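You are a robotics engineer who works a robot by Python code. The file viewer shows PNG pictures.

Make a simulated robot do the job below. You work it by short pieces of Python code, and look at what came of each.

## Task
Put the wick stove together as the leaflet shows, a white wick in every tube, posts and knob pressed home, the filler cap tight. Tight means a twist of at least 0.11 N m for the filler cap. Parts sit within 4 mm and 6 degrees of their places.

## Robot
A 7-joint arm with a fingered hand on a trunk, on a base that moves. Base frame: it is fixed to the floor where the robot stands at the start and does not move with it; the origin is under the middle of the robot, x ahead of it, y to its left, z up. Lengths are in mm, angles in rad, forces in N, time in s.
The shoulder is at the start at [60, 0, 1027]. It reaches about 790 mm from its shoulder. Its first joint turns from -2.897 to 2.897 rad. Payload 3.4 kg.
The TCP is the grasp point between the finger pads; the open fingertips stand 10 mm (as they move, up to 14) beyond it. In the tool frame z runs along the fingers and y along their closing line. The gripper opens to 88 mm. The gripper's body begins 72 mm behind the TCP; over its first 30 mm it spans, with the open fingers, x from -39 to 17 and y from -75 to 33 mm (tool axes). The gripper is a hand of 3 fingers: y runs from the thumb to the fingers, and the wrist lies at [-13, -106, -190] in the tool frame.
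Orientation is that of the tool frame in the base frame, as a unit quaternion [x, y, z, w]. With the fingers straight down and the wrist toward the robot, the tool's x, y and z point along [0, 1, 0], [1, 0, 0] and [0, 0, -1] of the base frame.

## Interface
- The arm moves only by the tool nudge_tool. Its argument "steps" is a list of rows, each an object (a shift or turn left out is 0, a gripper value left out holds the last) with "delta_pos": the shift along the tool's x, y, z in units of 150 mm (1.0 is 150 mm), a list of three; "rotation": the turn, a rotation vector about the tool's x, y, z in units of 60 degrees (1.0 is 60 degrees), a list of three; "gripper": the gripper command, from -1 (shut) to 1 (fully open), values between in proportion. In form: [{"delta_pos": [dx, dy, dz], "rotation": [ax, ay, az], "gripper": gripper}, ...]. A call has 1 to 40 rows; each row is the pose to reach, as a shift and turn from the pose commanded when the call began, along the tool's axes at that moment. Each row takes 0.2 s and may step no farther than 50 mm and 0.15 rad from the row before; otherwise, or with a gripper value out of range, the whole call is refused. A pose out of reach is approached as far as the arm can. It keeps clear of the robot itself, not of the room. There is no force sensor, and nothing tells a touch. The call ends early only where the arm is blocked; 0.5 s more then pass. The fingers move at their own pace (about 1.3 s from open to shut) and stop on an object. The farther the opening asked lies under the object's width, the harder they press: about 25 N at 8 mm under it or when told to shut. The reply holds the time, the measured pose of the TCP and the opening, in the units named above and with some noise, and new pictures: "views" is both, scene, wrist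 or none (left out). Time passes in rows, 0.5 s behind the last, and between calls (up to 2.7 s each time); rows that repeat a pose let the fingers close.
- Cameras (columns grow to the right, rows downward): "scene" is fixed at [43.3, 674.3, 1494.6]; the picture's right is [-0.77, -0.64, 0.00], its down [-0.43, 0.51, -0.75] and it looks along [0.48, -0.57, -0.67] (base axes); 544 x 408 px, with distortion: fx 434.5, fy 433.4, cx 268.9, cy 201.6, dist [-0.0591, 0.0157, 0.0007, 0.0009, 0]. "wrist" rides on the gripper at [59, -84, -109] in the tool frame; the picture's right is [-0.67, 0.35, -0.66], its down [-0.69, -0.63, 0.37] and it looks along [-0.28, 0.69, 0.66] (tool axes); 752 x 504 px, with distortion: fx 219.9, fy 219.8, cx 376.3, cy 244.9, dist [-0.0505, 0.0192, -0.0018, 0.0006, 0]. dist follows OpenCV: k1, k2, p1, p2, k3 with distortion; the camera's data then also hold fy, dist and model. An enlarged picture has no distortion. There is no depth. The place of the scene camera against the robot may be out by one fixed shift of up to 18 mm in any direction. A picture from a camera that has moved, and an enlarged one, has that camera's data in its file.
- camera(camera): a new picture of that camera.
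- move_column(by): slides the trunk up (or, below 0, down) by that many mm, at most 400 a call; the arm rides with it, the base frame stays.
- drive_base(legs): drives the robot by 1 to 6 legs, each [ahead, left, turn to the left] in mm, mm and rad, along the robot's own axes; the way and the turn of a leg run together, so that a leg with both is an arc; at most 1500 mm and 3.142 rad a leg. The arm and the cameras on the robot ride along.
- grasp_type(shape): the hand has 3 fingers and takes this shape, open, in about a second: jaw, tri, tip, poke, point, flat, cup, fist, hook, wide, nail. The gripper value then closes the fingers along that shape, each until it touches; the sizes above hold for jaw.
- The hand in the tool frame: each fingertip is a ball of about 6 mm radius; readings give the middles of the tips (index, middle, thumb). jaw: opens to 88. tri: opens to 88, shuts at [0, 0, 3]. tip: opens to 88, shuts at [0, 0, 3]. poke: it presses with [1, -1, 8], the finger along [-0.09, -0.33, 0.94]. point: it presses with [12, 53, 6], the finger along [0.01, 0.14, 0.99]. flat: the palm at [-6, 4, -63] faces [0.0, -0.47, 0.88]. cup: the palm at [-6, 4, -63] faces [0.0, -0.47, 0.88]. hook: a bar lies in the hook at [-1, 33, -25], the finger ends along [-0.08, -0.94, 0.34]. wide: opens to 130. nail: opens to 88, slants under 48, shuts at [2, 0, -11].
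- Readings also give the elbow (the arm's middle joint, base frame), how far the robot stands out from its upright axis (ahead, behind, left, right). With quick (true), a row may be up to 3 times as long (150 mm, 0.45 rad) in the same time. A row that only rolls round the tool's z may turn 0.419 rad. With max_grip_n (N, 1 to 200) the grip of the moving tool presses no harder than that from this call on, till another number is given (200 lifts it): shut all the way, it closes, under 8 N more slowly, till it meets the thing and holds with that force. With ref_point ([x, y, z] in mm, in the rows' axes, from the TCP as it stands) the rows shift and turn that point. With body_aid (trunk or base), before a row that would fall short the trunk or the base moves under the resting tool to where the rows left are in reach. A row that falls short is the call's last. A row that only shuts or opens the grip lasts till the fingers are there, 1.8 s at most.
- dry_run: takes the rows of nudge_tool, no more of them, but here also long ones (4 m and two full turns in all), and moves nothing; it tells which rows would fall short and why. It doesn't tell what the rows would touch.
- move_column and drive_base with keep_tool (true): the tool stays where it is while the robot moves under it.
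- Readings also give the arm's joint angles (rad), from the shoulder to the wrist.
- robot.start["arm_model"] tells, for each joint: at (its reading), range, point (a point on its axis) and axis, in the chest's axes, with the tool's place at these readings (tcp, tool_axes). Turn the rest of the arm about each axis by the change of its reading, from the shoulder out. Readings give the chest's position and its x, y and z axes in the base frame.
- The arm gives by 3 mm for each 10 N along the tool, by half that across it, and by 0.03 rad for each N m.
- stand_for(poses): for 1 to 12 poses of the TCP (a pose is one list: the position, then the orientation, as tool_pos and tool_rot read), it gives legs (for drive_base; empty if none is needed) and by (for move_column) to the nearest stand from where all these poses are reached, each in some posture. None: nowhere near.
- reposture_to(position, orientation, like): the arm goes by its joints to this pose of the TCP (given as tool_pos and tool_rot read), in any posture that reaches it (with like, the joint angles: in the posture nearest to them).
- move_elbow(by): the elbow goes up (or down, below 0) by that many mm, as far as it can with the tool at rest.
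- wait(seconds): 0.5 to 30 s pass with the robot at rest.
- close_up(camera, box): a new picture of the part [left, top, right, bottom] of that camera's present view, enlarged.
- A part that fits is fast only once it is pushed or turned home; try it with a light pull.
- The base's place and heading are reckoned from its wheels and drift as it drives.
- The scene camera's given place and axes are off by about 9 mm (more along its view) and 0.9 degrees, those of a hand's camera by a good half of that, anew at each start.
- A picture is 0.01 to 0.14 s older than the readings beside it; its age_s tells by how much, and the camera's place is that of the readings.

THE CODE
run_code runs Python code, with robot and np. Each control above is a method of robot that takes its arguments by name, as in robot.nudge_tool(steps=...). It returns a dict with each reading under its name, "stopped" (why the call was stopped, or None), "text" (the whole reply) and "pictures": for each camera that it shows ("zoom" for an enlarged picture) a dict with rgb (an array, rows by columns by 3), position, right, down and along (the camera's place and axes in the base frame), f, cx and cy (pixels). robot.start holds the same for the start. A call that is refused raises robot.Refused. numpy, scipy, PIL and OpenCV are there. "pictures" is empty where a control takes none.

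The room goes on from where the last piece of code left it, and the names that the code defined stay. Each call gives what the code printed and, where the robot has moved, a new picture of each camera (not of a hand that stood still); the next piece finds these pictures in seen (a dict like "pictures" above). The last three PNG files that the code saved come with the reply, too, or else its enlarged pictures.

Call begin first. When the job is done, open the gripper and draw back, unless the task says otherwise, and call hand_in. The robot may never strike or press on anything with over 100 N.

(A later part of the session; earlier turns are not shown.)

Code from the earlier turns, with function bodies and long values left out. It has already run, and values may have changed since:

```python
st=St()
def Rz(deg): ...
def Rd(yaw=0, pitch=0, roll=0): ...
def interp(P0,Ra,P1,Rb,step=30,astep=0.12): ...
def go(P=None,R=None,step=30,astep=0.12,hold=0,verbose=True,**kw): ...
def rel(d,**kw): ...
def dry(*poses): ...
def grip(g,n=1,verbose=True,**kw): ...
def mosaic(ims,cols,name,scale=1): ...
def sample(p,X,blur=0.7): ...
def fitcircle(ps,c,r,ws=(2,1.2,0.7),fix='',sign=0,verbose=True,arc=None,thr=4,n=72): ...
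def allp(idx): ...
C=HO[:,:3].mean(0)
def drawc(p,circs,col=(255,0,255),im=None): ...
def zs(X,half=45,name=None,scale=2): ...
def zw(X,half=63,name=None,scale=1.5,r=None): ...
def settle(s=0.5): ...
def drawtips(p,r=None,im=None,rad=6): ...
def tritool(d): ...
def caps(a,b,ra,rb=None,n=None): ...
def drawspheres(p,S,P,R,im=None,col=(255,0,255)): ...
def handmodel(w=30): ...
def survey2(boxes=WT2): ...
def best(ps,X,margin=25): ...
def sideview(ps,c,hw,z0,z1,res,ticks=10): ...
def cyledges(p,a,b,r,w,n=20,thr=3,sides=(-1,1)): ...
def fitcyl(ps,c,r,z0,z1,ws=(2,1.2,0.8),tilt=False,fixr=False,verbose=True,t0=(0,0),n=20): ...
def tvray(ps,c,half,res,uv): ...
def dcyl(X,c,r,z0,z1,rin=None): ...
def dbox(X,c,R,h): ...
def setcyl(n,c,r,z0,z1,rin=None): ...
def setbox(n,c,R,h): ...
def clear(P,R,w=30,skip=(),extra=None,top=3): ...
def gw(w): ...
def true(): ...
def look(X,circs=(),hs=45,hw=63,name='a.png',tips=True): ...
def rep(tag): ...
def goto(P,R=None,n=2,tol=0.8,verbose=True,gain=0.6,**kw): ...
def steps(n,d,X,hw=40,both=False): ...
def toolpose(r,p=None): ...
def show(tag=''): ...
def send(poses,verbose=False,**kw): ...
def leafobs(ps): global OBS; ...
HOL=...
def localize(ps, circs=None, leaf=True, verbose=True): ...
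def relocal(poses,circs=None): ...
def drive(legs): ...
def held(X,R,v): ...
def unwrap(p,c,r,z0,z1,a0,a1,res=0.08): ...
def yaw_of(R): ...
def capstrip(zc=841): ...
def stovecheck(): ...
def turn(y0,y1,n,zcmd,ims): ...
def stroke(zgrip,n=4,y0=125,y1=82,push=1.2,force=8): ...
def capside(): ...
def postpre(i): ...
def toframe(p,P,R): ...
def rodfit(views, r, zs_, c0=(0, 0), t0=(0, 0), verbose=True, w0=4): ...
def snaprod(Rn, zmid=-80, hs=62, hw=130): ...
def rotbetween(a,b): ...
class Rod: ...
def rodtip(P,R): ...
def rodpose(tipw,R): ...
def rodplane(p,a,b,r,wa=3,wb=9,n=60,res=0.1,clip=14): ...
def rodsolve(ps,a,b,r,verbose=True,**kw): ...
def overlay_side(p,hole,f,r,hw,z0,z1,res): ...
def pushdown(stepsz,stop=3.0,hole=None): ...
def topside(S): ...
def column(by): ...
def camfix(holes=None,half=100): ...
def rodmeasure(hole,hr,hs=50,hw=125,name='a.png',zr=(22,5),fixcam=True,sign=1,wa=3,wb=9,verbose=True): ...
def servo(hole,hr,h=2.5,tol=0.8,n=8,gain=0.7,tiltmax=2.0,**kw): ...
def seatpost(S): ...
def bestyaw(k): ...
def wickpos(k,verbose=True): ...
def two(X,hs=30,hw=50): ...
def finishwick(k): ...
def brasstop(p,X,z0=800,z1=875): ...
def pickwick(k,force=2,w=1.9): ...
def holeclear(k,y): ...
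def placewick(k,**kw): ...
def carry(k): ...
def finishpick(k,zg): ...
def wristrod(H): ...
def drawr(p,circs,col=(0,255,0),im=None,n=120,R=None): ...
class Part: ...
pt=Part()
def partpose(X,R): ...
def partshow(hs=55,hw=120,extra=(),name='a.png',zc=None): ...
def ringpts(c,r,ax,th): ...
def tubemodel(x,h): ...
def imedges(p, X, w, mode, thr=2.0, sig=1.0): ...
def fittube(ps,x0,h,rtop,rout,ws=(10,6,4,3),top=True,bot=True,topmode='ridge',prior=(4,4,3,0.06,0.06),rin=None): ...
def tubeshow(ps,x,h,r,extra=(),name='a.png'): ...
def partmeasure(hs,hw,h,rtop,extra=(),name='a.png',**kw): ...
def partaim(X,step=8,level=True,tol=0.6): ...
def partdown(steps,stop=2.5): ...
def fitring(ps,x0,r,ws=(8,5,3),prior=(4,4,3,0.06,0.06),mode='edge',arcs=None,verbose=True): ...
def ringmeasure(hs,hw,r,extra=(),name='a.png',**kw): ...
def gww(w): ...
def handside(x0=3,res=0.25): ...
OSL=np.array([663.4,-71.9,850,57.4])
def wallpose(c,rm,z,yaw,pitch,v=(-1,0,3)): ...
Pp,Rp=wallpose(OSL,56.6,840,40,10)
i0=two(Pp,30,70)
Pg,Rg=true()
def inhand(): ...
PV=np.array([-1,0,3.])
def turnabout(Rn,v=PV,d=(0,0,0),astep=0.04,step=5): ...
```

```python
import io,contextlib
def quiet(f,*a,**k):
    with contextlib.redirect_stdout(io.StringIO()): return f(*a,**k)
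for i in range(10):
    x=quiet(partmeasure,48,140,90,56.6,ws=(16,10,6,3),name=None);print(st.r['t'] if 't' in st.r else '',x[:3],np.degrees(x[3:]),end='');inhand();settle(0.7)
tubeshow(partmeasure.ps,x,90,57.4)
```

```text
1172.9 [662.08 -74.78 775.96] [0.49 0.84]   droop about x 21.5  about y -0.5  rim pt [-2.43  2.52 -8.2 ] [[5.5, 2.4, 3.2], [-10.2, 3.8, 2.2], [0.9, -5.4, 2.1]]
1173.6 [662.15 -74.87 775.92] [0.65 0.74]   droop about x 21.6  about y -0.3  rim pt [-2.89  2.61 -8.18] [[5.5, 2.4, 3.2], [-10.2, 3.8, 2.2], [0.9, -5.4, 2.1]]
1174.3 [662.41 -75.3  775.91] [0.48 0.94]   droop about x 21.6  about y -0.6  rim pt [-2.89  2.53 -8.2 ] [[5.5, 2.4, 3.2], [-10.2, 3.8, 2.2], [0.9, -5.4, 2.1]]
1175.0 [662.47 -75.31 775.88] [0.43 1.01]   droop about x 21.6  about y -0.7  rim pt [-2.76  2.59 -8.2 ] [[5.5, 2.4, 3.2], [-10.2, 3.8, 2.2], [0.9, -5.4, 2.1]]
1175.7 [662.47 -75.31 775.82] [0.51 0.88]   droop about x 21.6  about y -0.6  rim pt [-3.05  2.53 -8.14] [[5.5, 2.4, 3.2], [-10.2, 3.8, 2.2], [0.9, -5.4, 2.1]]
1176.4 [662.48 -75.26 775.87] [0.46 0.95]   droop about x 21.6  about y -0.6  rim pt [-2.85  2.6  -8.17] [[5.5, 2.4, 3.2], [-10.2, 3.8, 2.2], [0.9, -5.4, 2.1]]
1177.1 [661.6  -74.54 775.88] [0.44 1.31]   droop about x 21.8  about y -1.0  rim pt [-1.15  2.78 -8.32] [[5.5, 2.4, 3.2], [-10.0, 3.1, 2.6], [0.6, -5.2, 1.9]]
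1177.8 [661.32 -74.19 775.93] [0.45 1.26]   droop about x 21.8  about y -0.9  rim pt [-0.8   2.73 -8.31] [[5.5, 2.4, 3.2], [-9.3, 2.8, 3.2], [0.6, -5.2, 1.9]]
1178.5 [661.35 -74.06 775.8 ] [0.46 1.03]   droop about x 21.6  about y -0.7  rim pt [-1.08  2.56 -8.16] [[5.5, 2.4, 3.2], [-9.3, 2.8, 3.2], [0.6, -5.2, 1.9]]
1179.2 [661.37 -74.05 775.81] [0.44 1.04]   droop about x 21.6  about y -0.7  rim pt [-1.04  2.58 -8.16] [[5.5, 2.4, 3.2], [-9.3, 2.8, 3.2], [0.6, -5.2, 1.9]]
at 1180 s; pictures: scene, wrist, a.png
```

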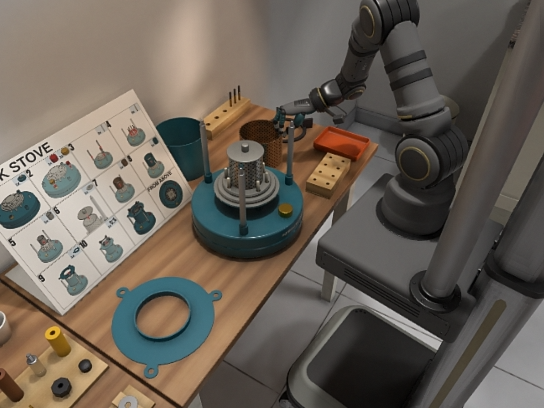

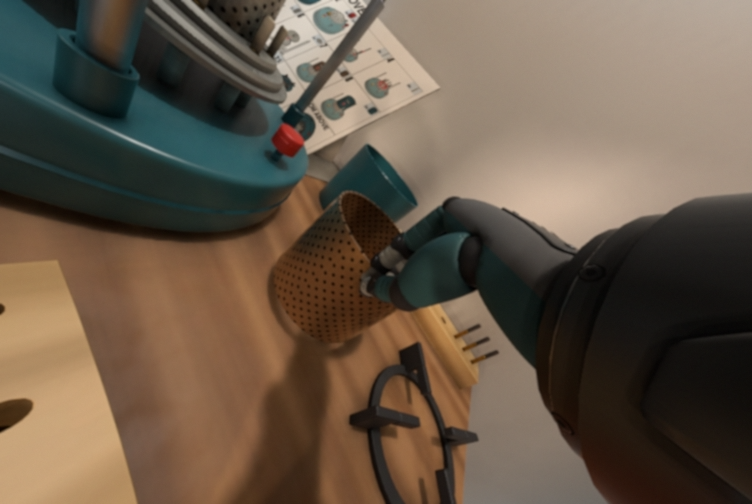

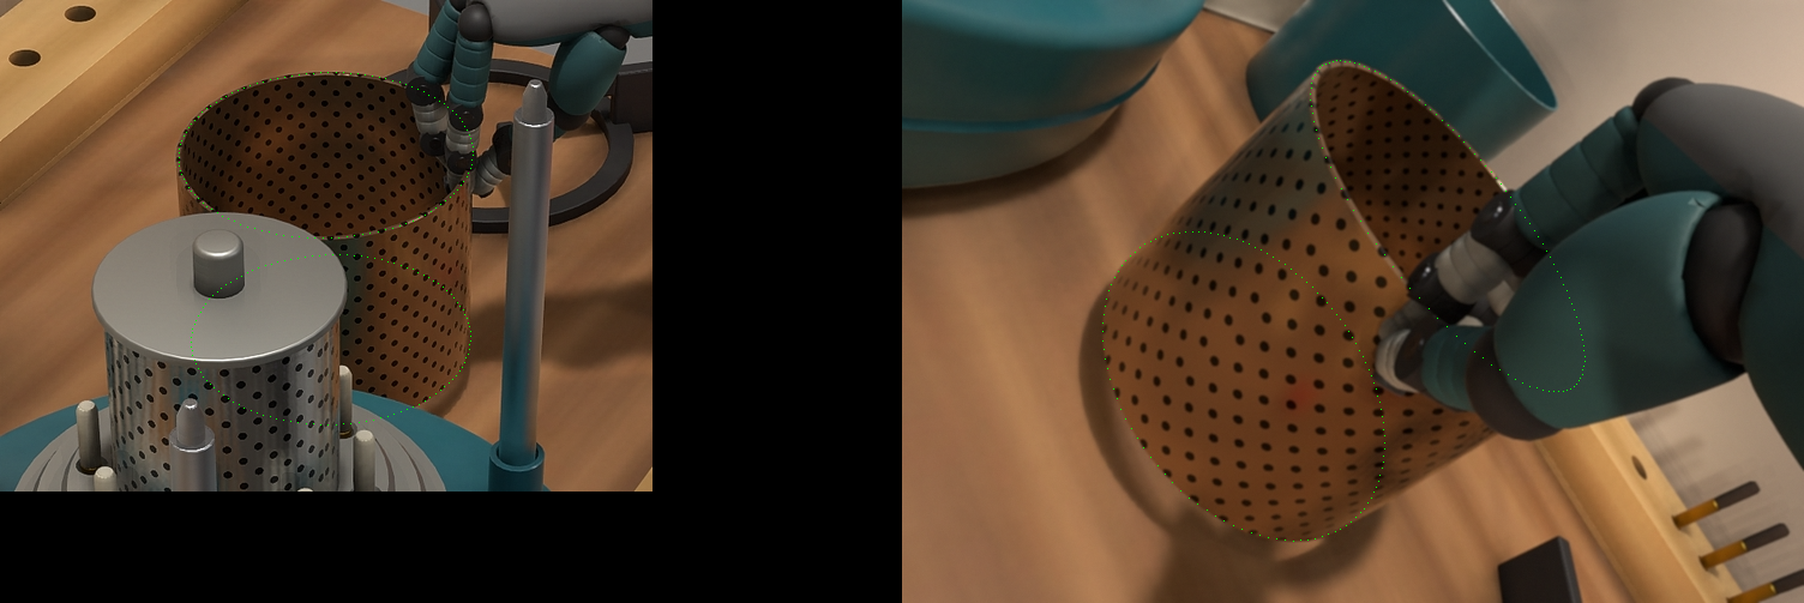

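```python
def partpath(way,step=15,astep=0.07,check=True):
    # way: list of (bottom centre, R) in true frame
    X=st.P+st.off+st.R@pt.bot;R=st.R;ps=[]
    for Xn,Rn in way:
        Xn=np.array(Xn,float);ps+=[(p-r_@pt.bot-st.off,r_) for p,r_ in interp(X,R,Xn,Rn,step,astep)];X,R=Xn,Rn
    if check:
        k=max(1,len(ps)//30+1);t=dry(*(ps[::k]+[ps[-1]]));assert t.startswith('every'),t
    return ps
def levelR(yaw=None):
    P,R=true();ax=R@(pt.top-pt.bot);ax/=np.linalg.norm(ax);Rn=rotbetween(ax,np.array([0,0,1.]))@st.R
    if yaw is not None: Rn=Rz(yaw-np.degrees(np.arctan2(Rn[1,1],Rn[0,1])))@Rn
    return Rn
Ra=levelR();Rb=levelR(105);X0=true()[0]+true()[1]@pt.bot
ps=partpath([([X0[0],X0[1]-5,1018],Ra),([C[0],C[1],1018],Rb),([C[0],C[1],990],Rb)])
print(len(ps),min(clear(p+st.off,r_,8,skip=('osl',),top=1)[0] for p,r_ in ps))
print(dry((ps[-1][0],Rb),(ps[-1][0]-[0,0,115],Rb)).split('\n')[0])
send(ps);settle(0.6)
x=partmeasure(55,150,90,56.6,ws=(20,12,6,3));inhand()
```

```text
36 (82.6, 'P2')
every row is in reach
tube [543.08 120.51 991.87] rel C [0.95 0.2 ] tilt [0.01 0.01] med [(121, 0.25), (70, 0.15), (76, 0.45), (64, 0.23)]
in hand top [-2.4  55.54 14.05] bot [-2.64 22.52 97.77]
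   droop about x 21.5  about y -0.2  rim pt [-2.34  2.89 -6.72] [[5.5, 2.4, 3.2], [-10.7, 3.6, 3.4], [0.6, -5.2, 1.9]]
at 1188 s; pictures: scene, wrist, a.png
```

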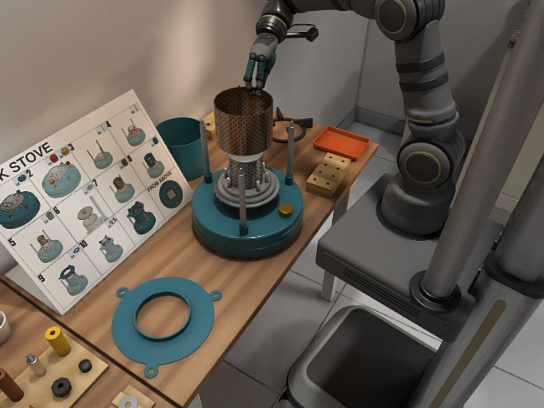

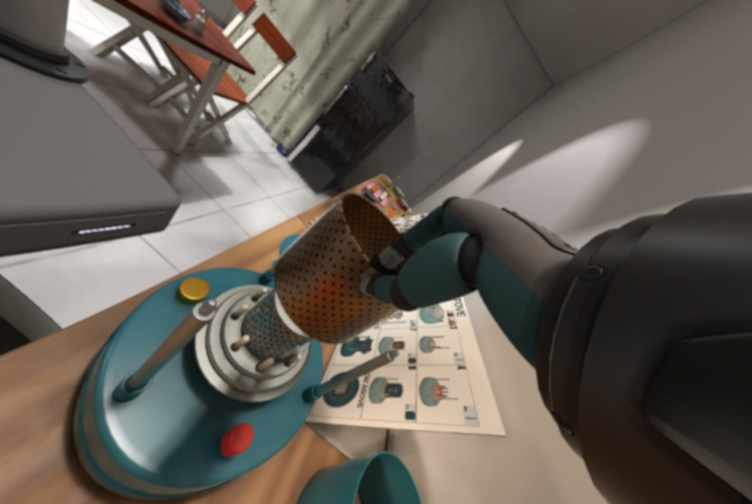

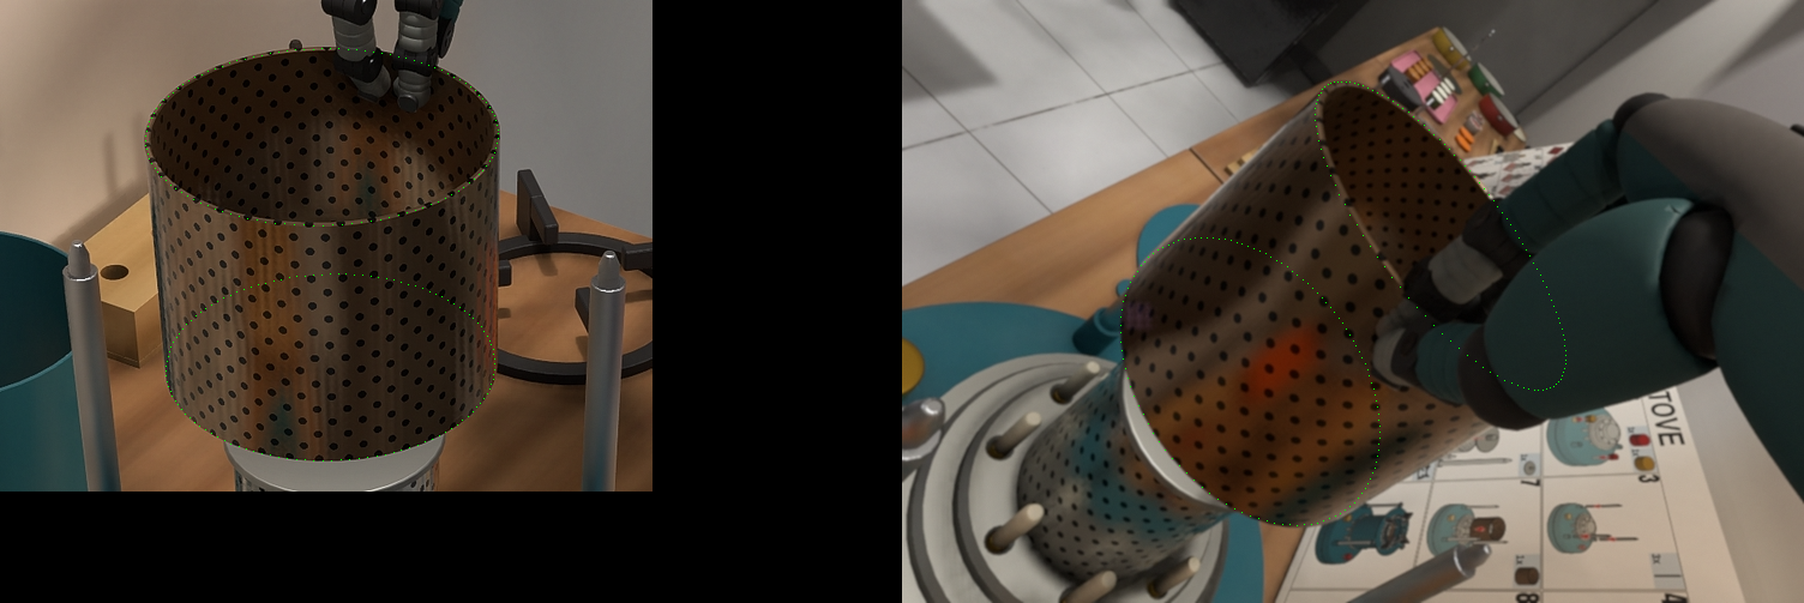

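```python
STEP=[[C[0],C[1],885.3,53],[C[0],C[1],877.5,55]]
partaim([C[0],C[1],917],step=10)
x=partmeasure(55,150,90,56.6,STEP,ws=(14,8,5,3),name='b.png');inhand()
if np.hypot(*(x[:2]-C[:2]))<3.5:
    partaim([C[0],C[1],889.5],step=6)
    x=partmeasure(55,150,90,56.6,STEP,ws=(14,8,5,3));inhand()
print(clear(*true(),8,top=4))
```

```text
tube [539.47 119.14 916.22] rel C [-2.66 -1.17] tilt [-2.35  0.44] med [(98, 0.56), (41, 0.51), (65, 0.61), (33, 0.28)]
in hand top [ 4.48 55.86 15.34] bot [ 0.83 21.46 98.43]
   droop about x 22.5  about y -2.5  rim pt [ 5.43  3.55 -6.27] [[5.5, 2.4, 3.2], [-5.6, 3.5, 2.5], [-0.1, -4.8, 1.6]]
tube [547.43 122.12 891.32] rel C [5.3  1.81] tilt [ 1.66 -0.84] med [(109, 0.6), (58, 0.32), (56, 0.44), (56, 0.22)]
in hand top [-3.17 55.22 13.05] bot [-4.34 22.37 96.83]
   droop about x 21.4  about y -0.8  rim pt [-2.88  2.53 -7.61] [[4.7, 2.3, 2.9], [-6.7, 2.2, 1.4], [1.8, -5.1, 3.1]]
[(6.1, 'disc'), (10.3, 'isl'), (26.6, 'disck'), (52.3, 'W2')]
at 1195 s; pictures: scene, wrist, b.png, a.png
```

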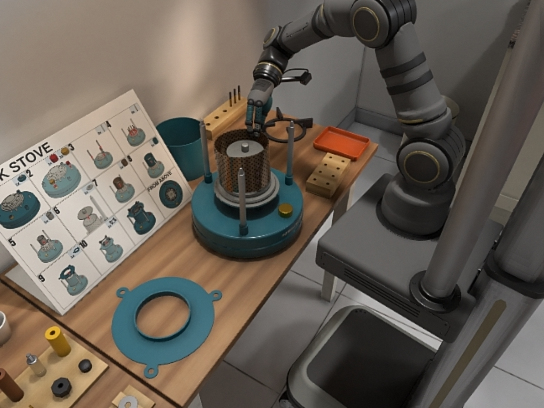

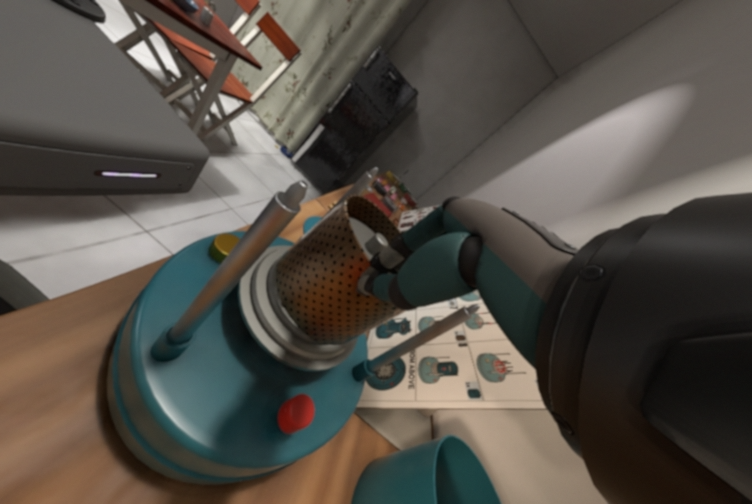

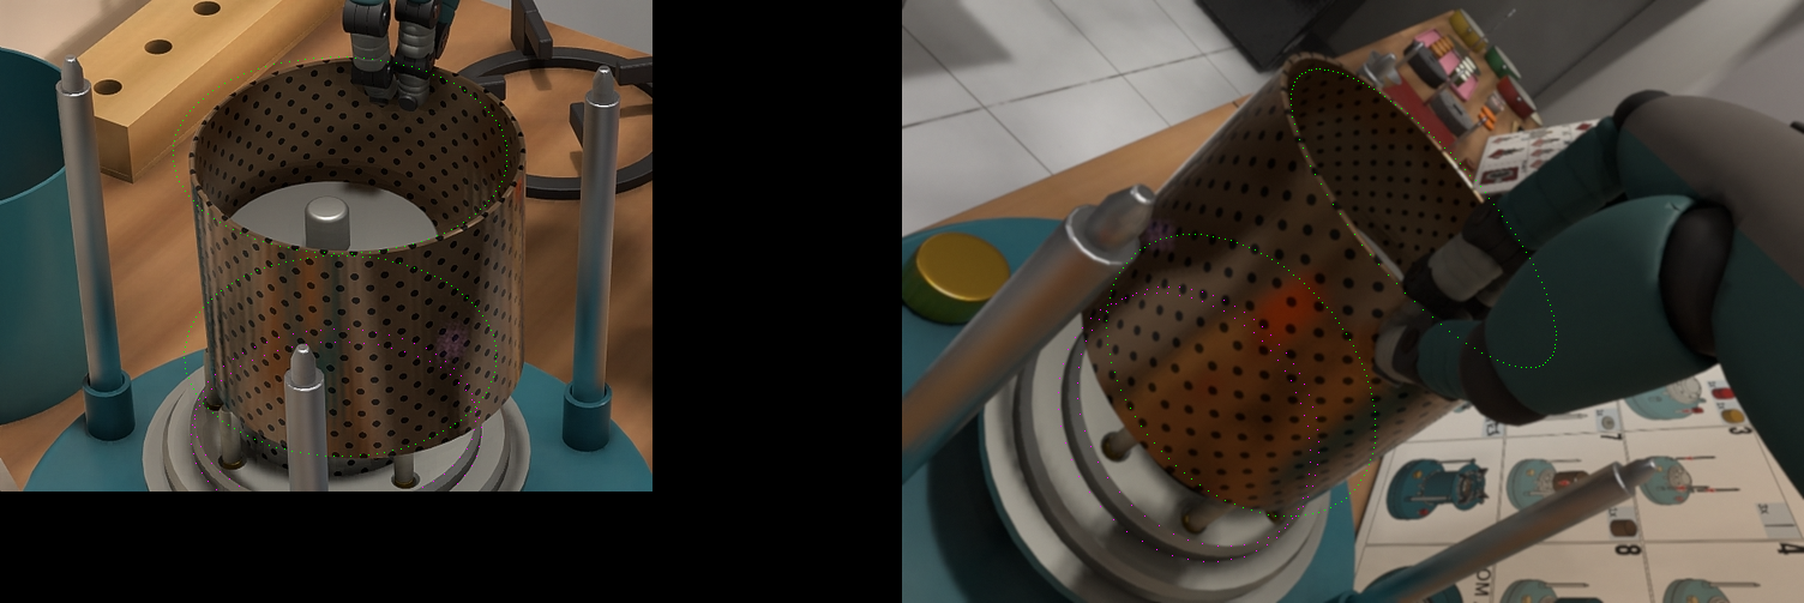

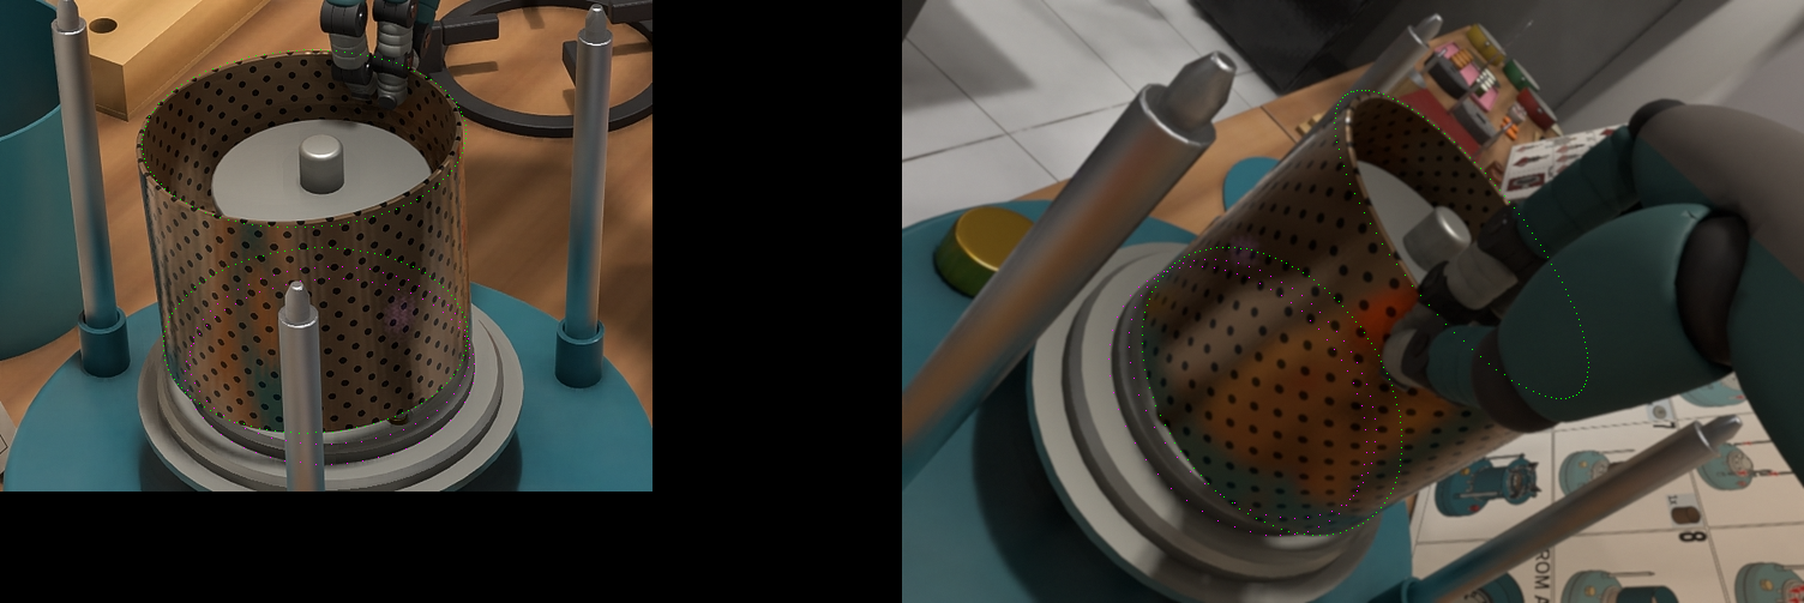

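```python
for i in range(6):
    x=quiet(partmeasure,55,150,90,56.6,STEP,ws=(25,16,10,6,3),name='a.png' if i==5 else None);print(st.r['t'],x[:2]-C[:2],x[2],np.degrees(x[3:]),end='');inhand();settle(0.6)
```

```text
1194.9 [4.4  1.76] 890.8311475585966 [ 4.27 -0.73]   droop about x 20.8  about y 1.9  rim pt [-6.97  1.43 -6.8 ] [[4.7, 2.3, 2.9], [-6.7, 2.2, 1.4], [1.8, -5.1, 3.1]]
1195.5 [5.58 2.21] 890.9915165542857 [ 3.44 -1.03]   droop about x 20.8  about y 1.0  rim pt [-6.51  1.49 -6.91] [[4.3, 3.2, 4.7], [-8.5, 2.8, 2.2], [1.8, -5.1, 3.1]]
1196.1 [5.54 2.14] 890.9638349907583 [ 3.38 -1.  ]   droop about x 20.8  about y 0.9  rim pt [-6.37  1.52 -6.93] [[4.3, 3.2, 4.7], [-8.5, 2.8, 2.2], [1.8, -5.1, 3.1]]
1196.7 [5.32 2.06] 890.982014071198 [ 2.83 -1.02]   droop about x 20.9  about y 0.4  rim pt [-5.1   1.72 -7.  ] [[5.0, 1.7, 2.5], [-8.5, 2.8, 2.2], [0.8, -4.9, 2.3]]
1197.3 [3.55 1.51] 890.9707619464373 [ 2.49 -0.82]   droop about x 21.2  about y 0.1  rim pt [-2.69  2.14 -7.06] [[5.0, 1.7, 2.5], [-8.5, 2.8, 2.2], [0.8, -4.9, 2.3]]
1197.9 [3.6  1.49] 890.9405311762449 [ 2.52 -0.8 ]   droop about x 21.2  about y 0.1  rim pt [-2.8   2.13 -7.05] [[5.0, 1.7, 2.5], [-8.5, 2.8, 2.2], [0.8, -4.9, 2.3]]
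at 1199 s; pictures: scene, wrist, a.png
```

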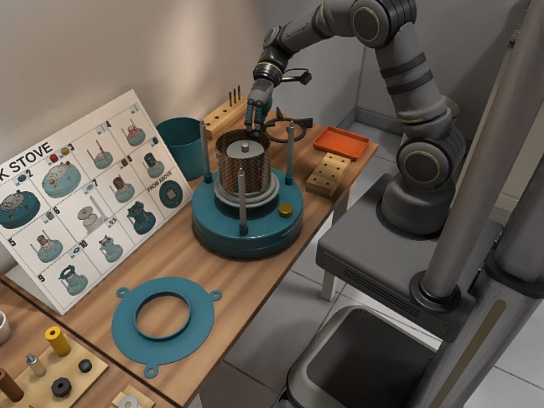

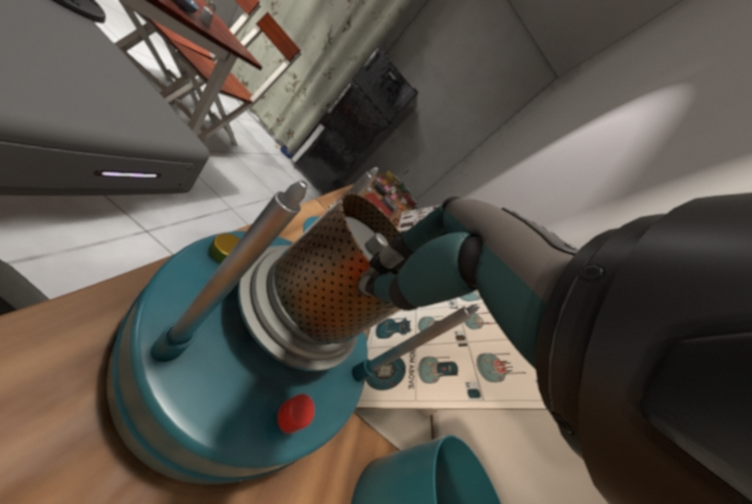

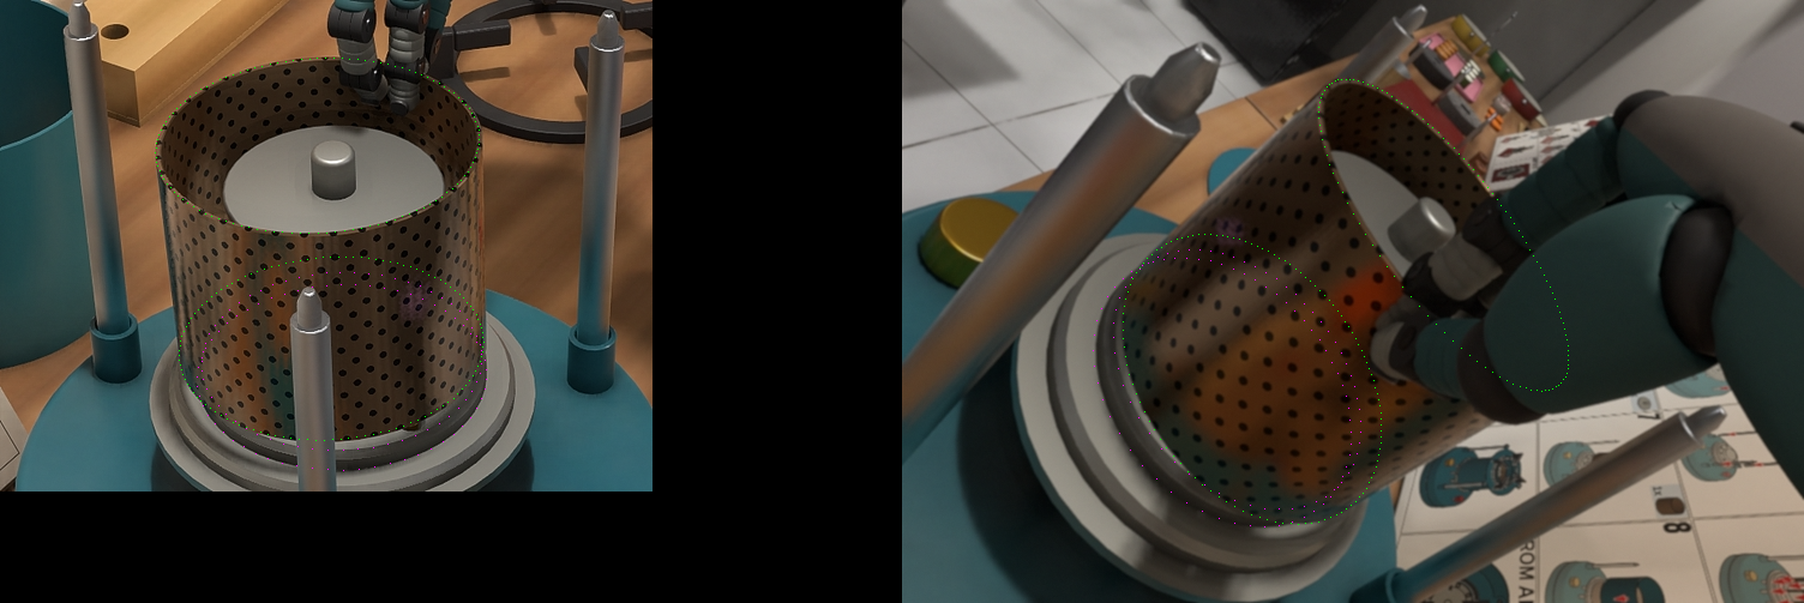

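```python
def pm(h,rtop,extra,hs=55,hw=150,name=None,ws=(25,16,10,6,3)):
    x=quiet(partmeasure,hs,hw,h,rtop,extra,ws=ws,name=name);print(st.r['t'],'rel C',x[:2]-C[:2],'z %.1f'%x[2],'tilt',np.degrees(x[3:]),'dev',true()[0]-st.P,end='');inhand();return x
def nudgeto(x,z,gain=0.8,lev=0.7):
    ax=np.array([x[3]*lev,x[4]*lev,1]);ax/=np.linalg.norm(ax);Rn=rotbetween(ax,np.array([0,0,1.]))@st.R
    d=np.array([*(C[:2]-x[:2])*gain,z-x[2]])
    go(st.P+st.R@pt.bot+d-Rn@pt.bot,Rn,step=5,astep=0.05,verbose=False)
for i in range(10):
    x=pm(90,56.6,STEP)
    if np.hypot(*(x[:2]-C[:2]))<1.4 and np.degrees(np.hypot(*x[3:]))<1.6 and x[2]<890: break
    nudgeto(x,888.5)
else: raise RuntimeError('no')
rel([0,0,882.5-x[2]],step=4,verbose=False)
x=pm(90,56.6,STEP,name='a.png');print(clear(*true(),0,top=3))
```

```text
1198.5 rel C [3.55 1.48] z 890.9 tilt [ 2.54 -0.79] dev [2.63 6.81 1.21]   droop about x 21.2  about y 0.1  rim pt [-2.8   2.13 -7.05] [[5.0, 1.7, 2.5], [-8.5, 2.8, 2.2], [0.8, -4.9, 2.3]]
1199.3 rel C [-0.63 -1.12] z 888.8 tilt [0.89 0.45] dev [2.   6.35 0.57]   droop about x 22.2  about y 0.3  rim pt [-2.45  2.94 -8.35] [[5.0, 1.7, 2.5], [-8.5, 2.8, 2.2], [0.8, -4.9, 2.3]]
1200.3 rel C [-0.36 -1.35] z 883.2 tilt [0.06 0.56] dev [2.9  6.57 1.2 ]   droop about x 22.5  about y -0.6  rim pt [-0.19  3.29 -8.59] [[5.0, 1.7, 2.5], [-8.9, 3.8, 3.2], [0.8, -4.9, 2.3]]
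[(3.3, 'disc'), (7.3, 'isl'), (23.2, 'disck')]
at 1200 s; pictures: scene, wrist, a.png
```

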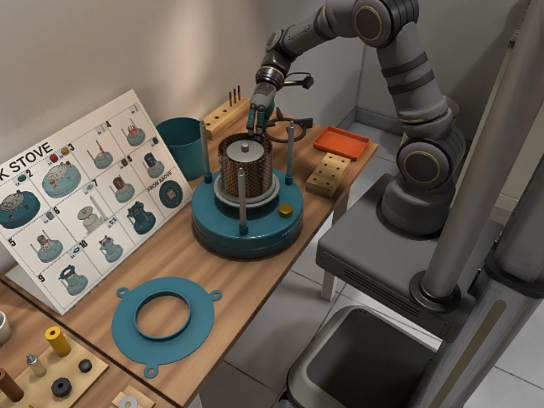

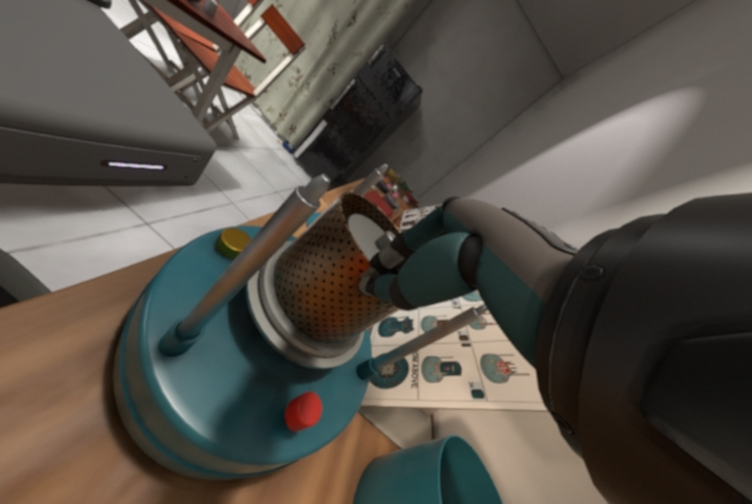

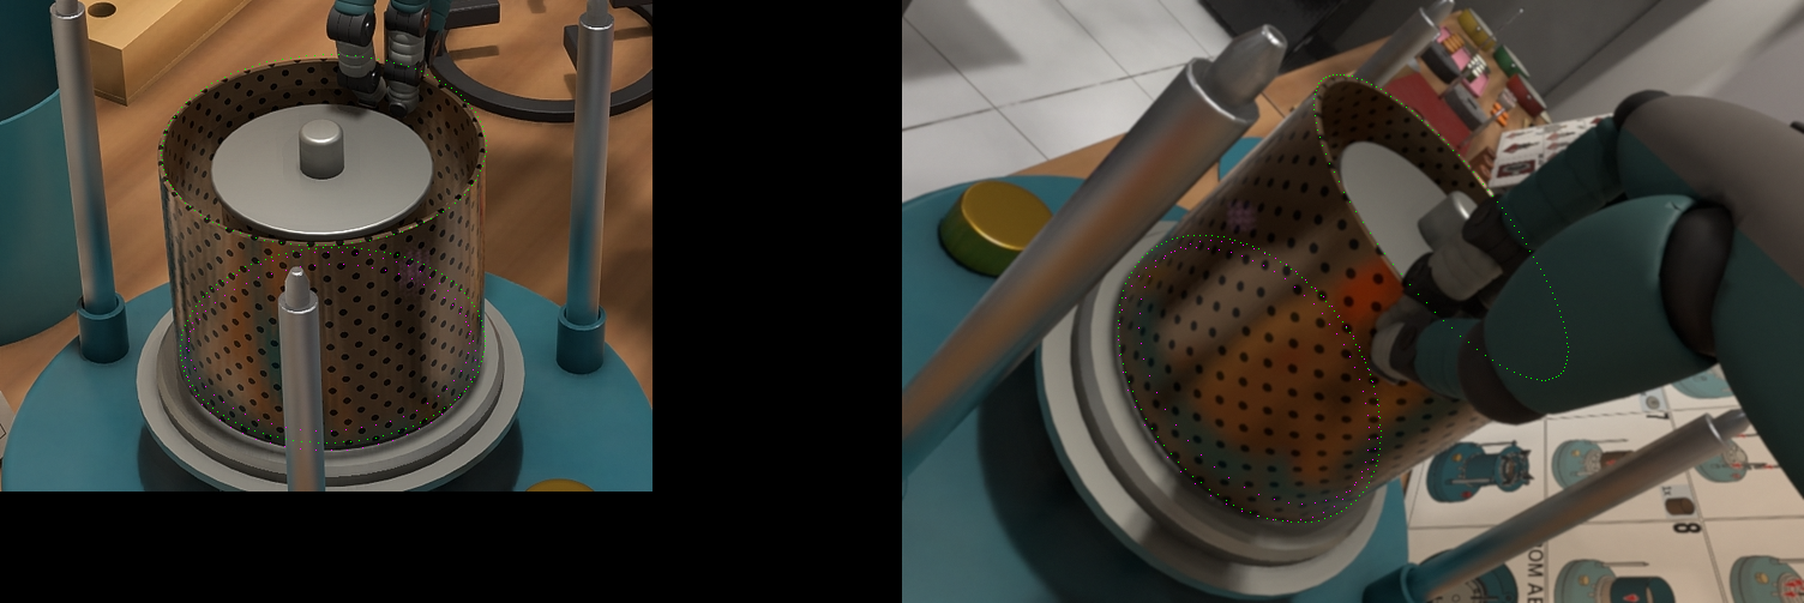

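```python
rel([0,0.5,-2.5],step=3,verbose=False)
x=pm(90,56.6,STEP)
grip(gw(4),verbose=False);settle();print(st.r['width'],st.r['fingertips'])
x=pm(90,56.6,STEP,name='a.png');print(clear(*true(),4,top=3))
mosaic(two(true()[0],22,45),2,'b.png',1.3)
```

```text
1201.1 rel C [-1.33 -5.88] z 879.1 tilt [ 2.69 -1.32] dev [2.89 6.09 0.53]   droop about x 20.0  about y 1.6  rim pt [-2.1  -5.45 -8.31] [[5.0, 1.7, 2.5], [-7.4, 3.8, 2.7], [0.7, -4.7, 2.4]]
5.4 [[5.2, 6.0, 3.6], [-7.5, 7.3, 3.5], [0.3, -8.0, 2.1]]
1203.0 rel C [ 0.89 -4.11] z 877.4 tilt [ 2.02 -2.66] dev [3.46 5.77 0.2 ]   droop about x 18.7  about y 0.5  rim pt [-2.28 -6.52 -6.07] [[5.2, 6.0, 3.6], [-7.5, 7.3, 3.5], [0.3, -8.0, 2.1]]
[(0.6, 'disc'), (4.8, 'isl'), (21.3, 'disck')]
at 1203 s; pictures: scene, wrist, a.png, b.png
```

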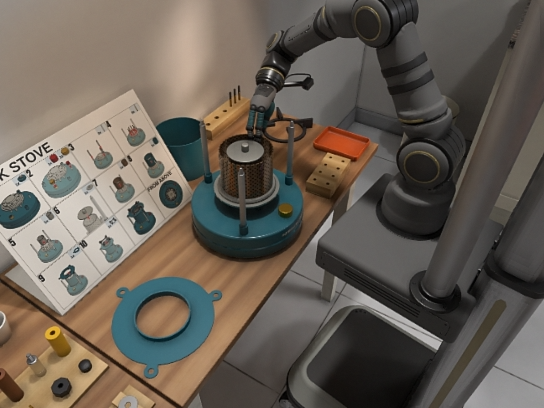

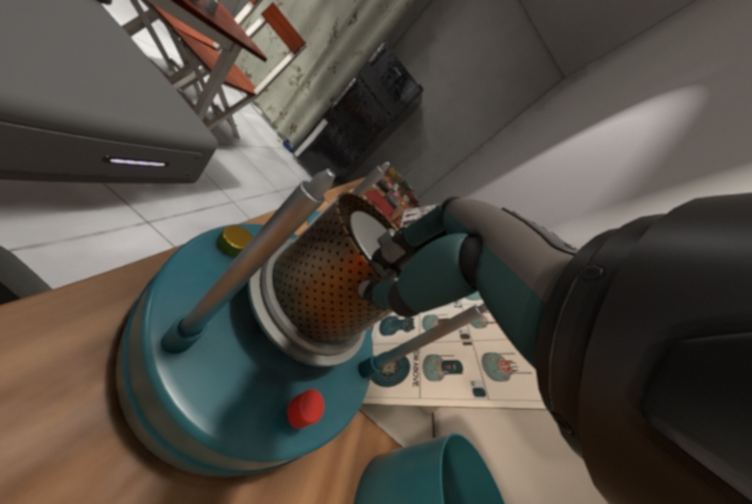

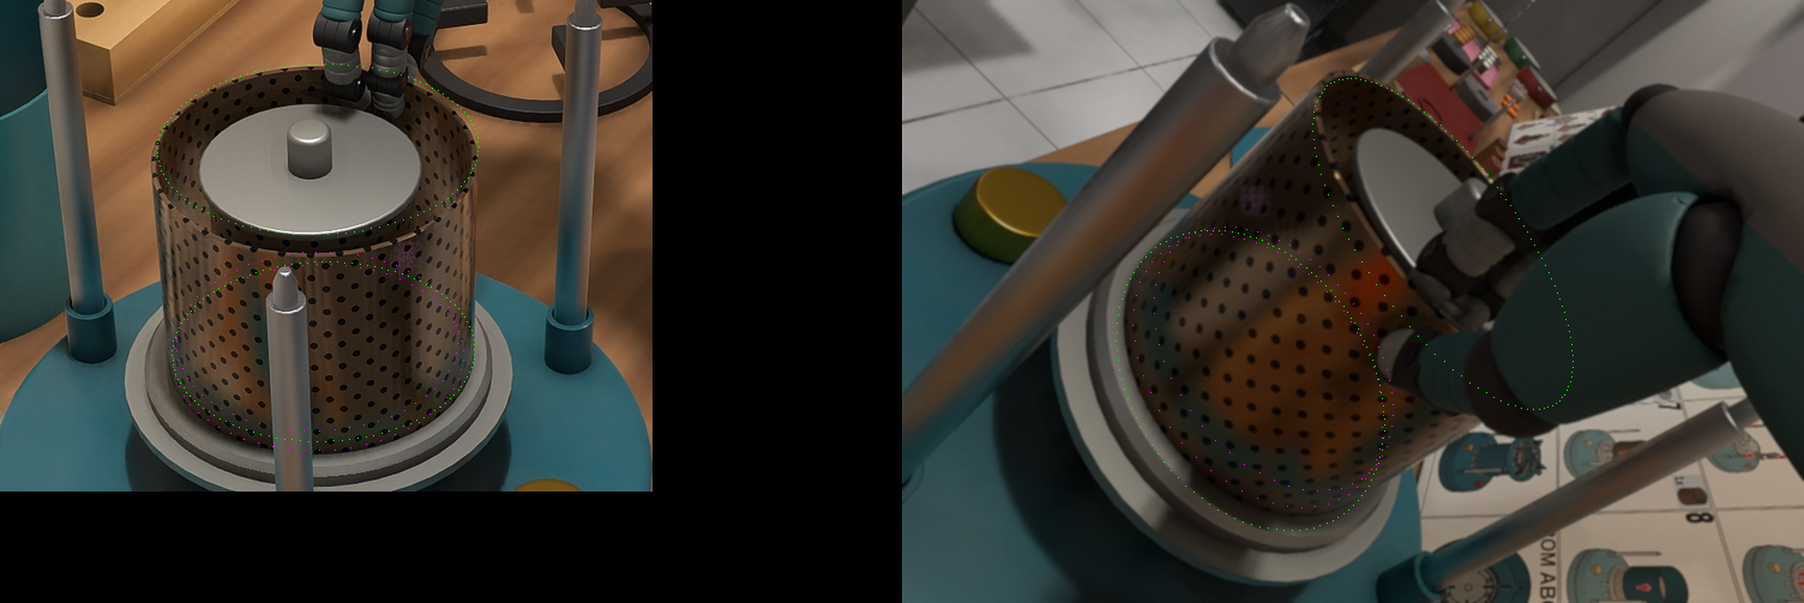

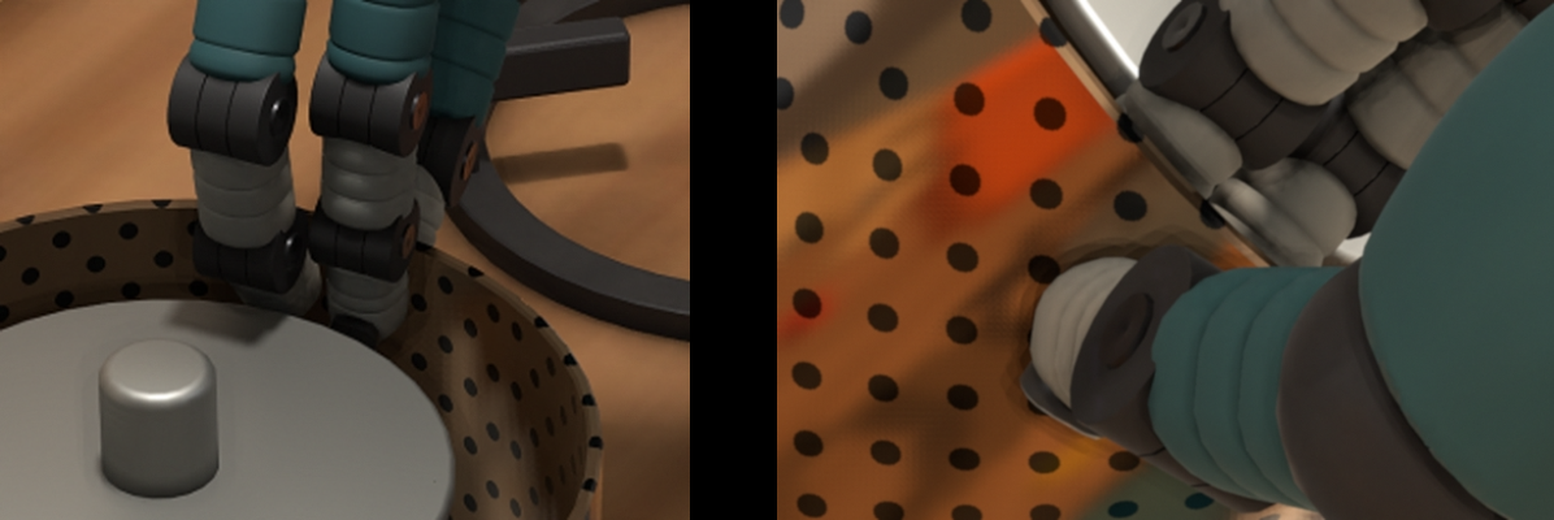

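```python
u=np.array([np.cos(np.radians(105)),np.sin(np.radians(105)),0])
rel(u*1.6+[0,0,2.5],step=3,verbose=False);rel([0,0,5],step=3,verbose=False);rel([0,0,25],step=6,verbose=False)
go(st.P+[0,0,70],verbose=False);go([560,130,1070],Rd(40),verbose=False);settle()
a=zs([C[0],C[1],925],55);b=zw([C[0],C[1],925],90)
x=fittube([a,b],np.array([C[0],C[1],877.5,0,0]),90,56.6,57.4,ws=(6,4,3));ims=tubeshow([a,b],x,90,57.4,name=None)
xd=fitring([a,b],np.array([C[0]+1,C[1],963.3,0,0]),39.3,ws=(5,3))
mosaic([drawr(p,[[*xd[:3],39.3]],(255,0,255),im=i) for p,i in zip((a,b),ims)],2,'a.png',1.2)
```

```text
tube [541.41 121.73 878.1 ] rel C [-0.72  1.42] tilt [-0.07 -0.31] med [(125, 0.19), (47, 0.38), (92, 0.31), (69, 0.16)]
ring [543.68 120.09 963.13] rel C [ 1.56 -0.22] tilt [-1.07 -0.29] med [(139, 0.22), (107, 0.15)]
at 1211 s; pictures: scene, wrist, a.png
```

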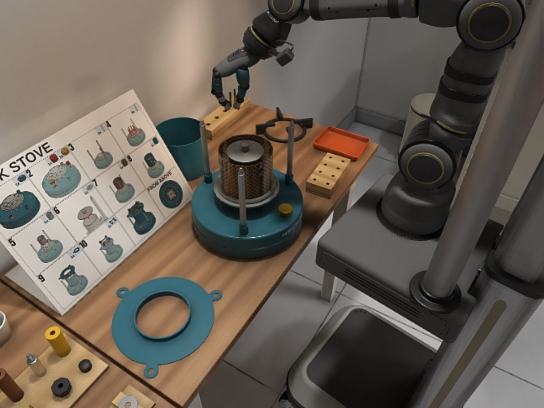

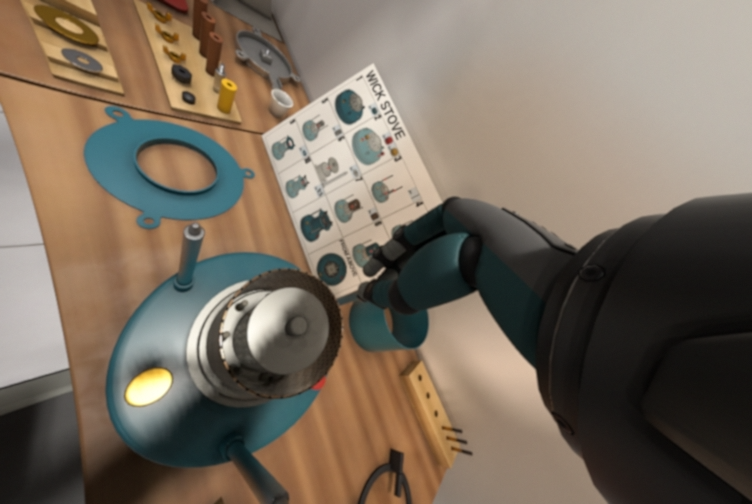

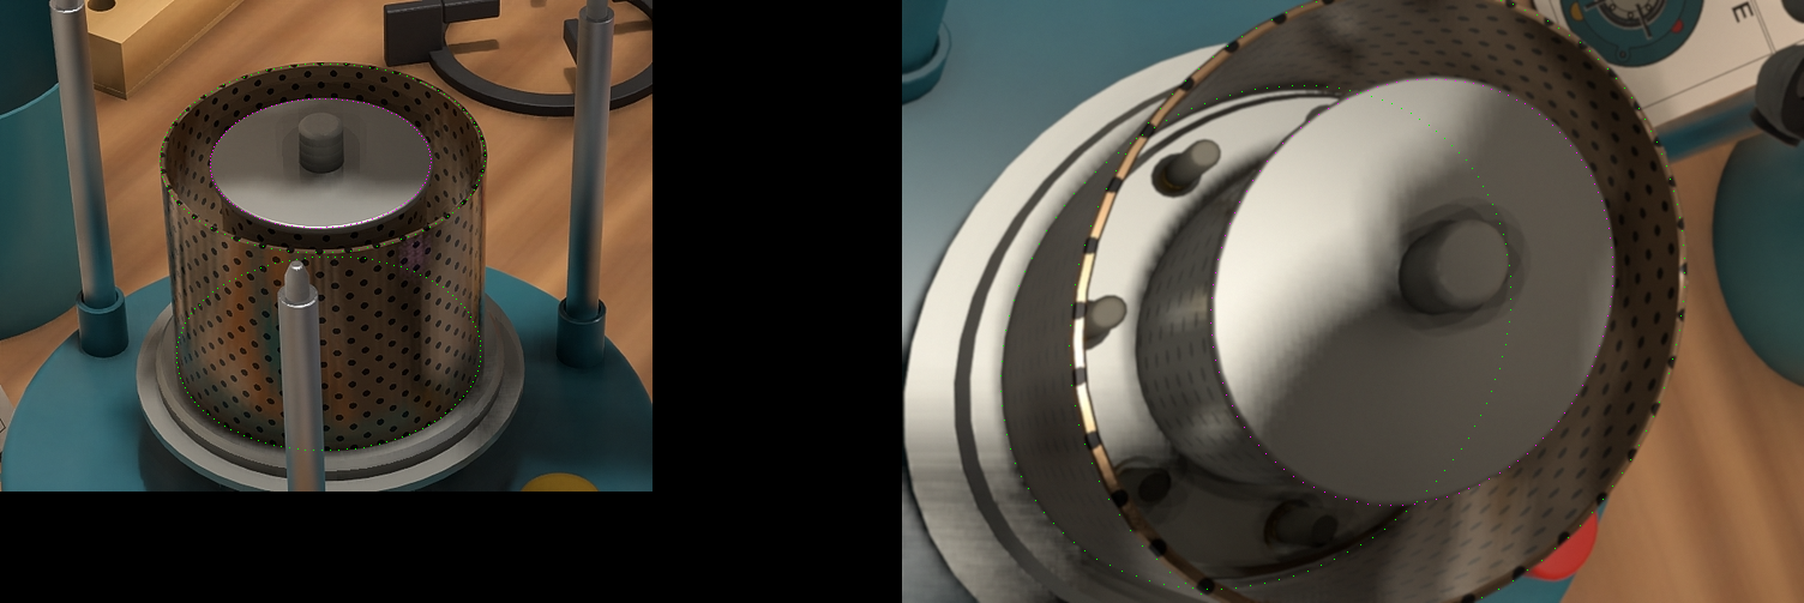

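```python
setcyl('osl',C,57.4,877,967.6,55.8)
ims=[]
for cam,y in (([590,75],40),([585,175],30)):
    R=Rd(y);P=np.array([cam[0],cam[1],1065+109])-R@np.array([59,-84,-109])
    print(P,clear(P,R,4,top=2),dry((P,R)).split('\n')[0])
    go(P-st.off,R,verbose=False);settle()
    b=zw([C[0],C[1],915],80);im=drawr(b,[[*h[:2],910.5,2.5] for h in HOL],n=12)
    ims.append((255*(im/255.)**0.6).astype(np.uint8))
mosaic(ims,2,'a.png',1.2)
```

```text
[ 692.27   83.8  1065.  ] [(70.4, 'P0'), (126.4, 'osl')] every row is in reach
[ 687.25  165.9  1065.  ] [(59.6, 'P0'), (119.4, 'leaflet')] every row is in reach
at 1214 s; pictures: scene, wrist, a.png
```

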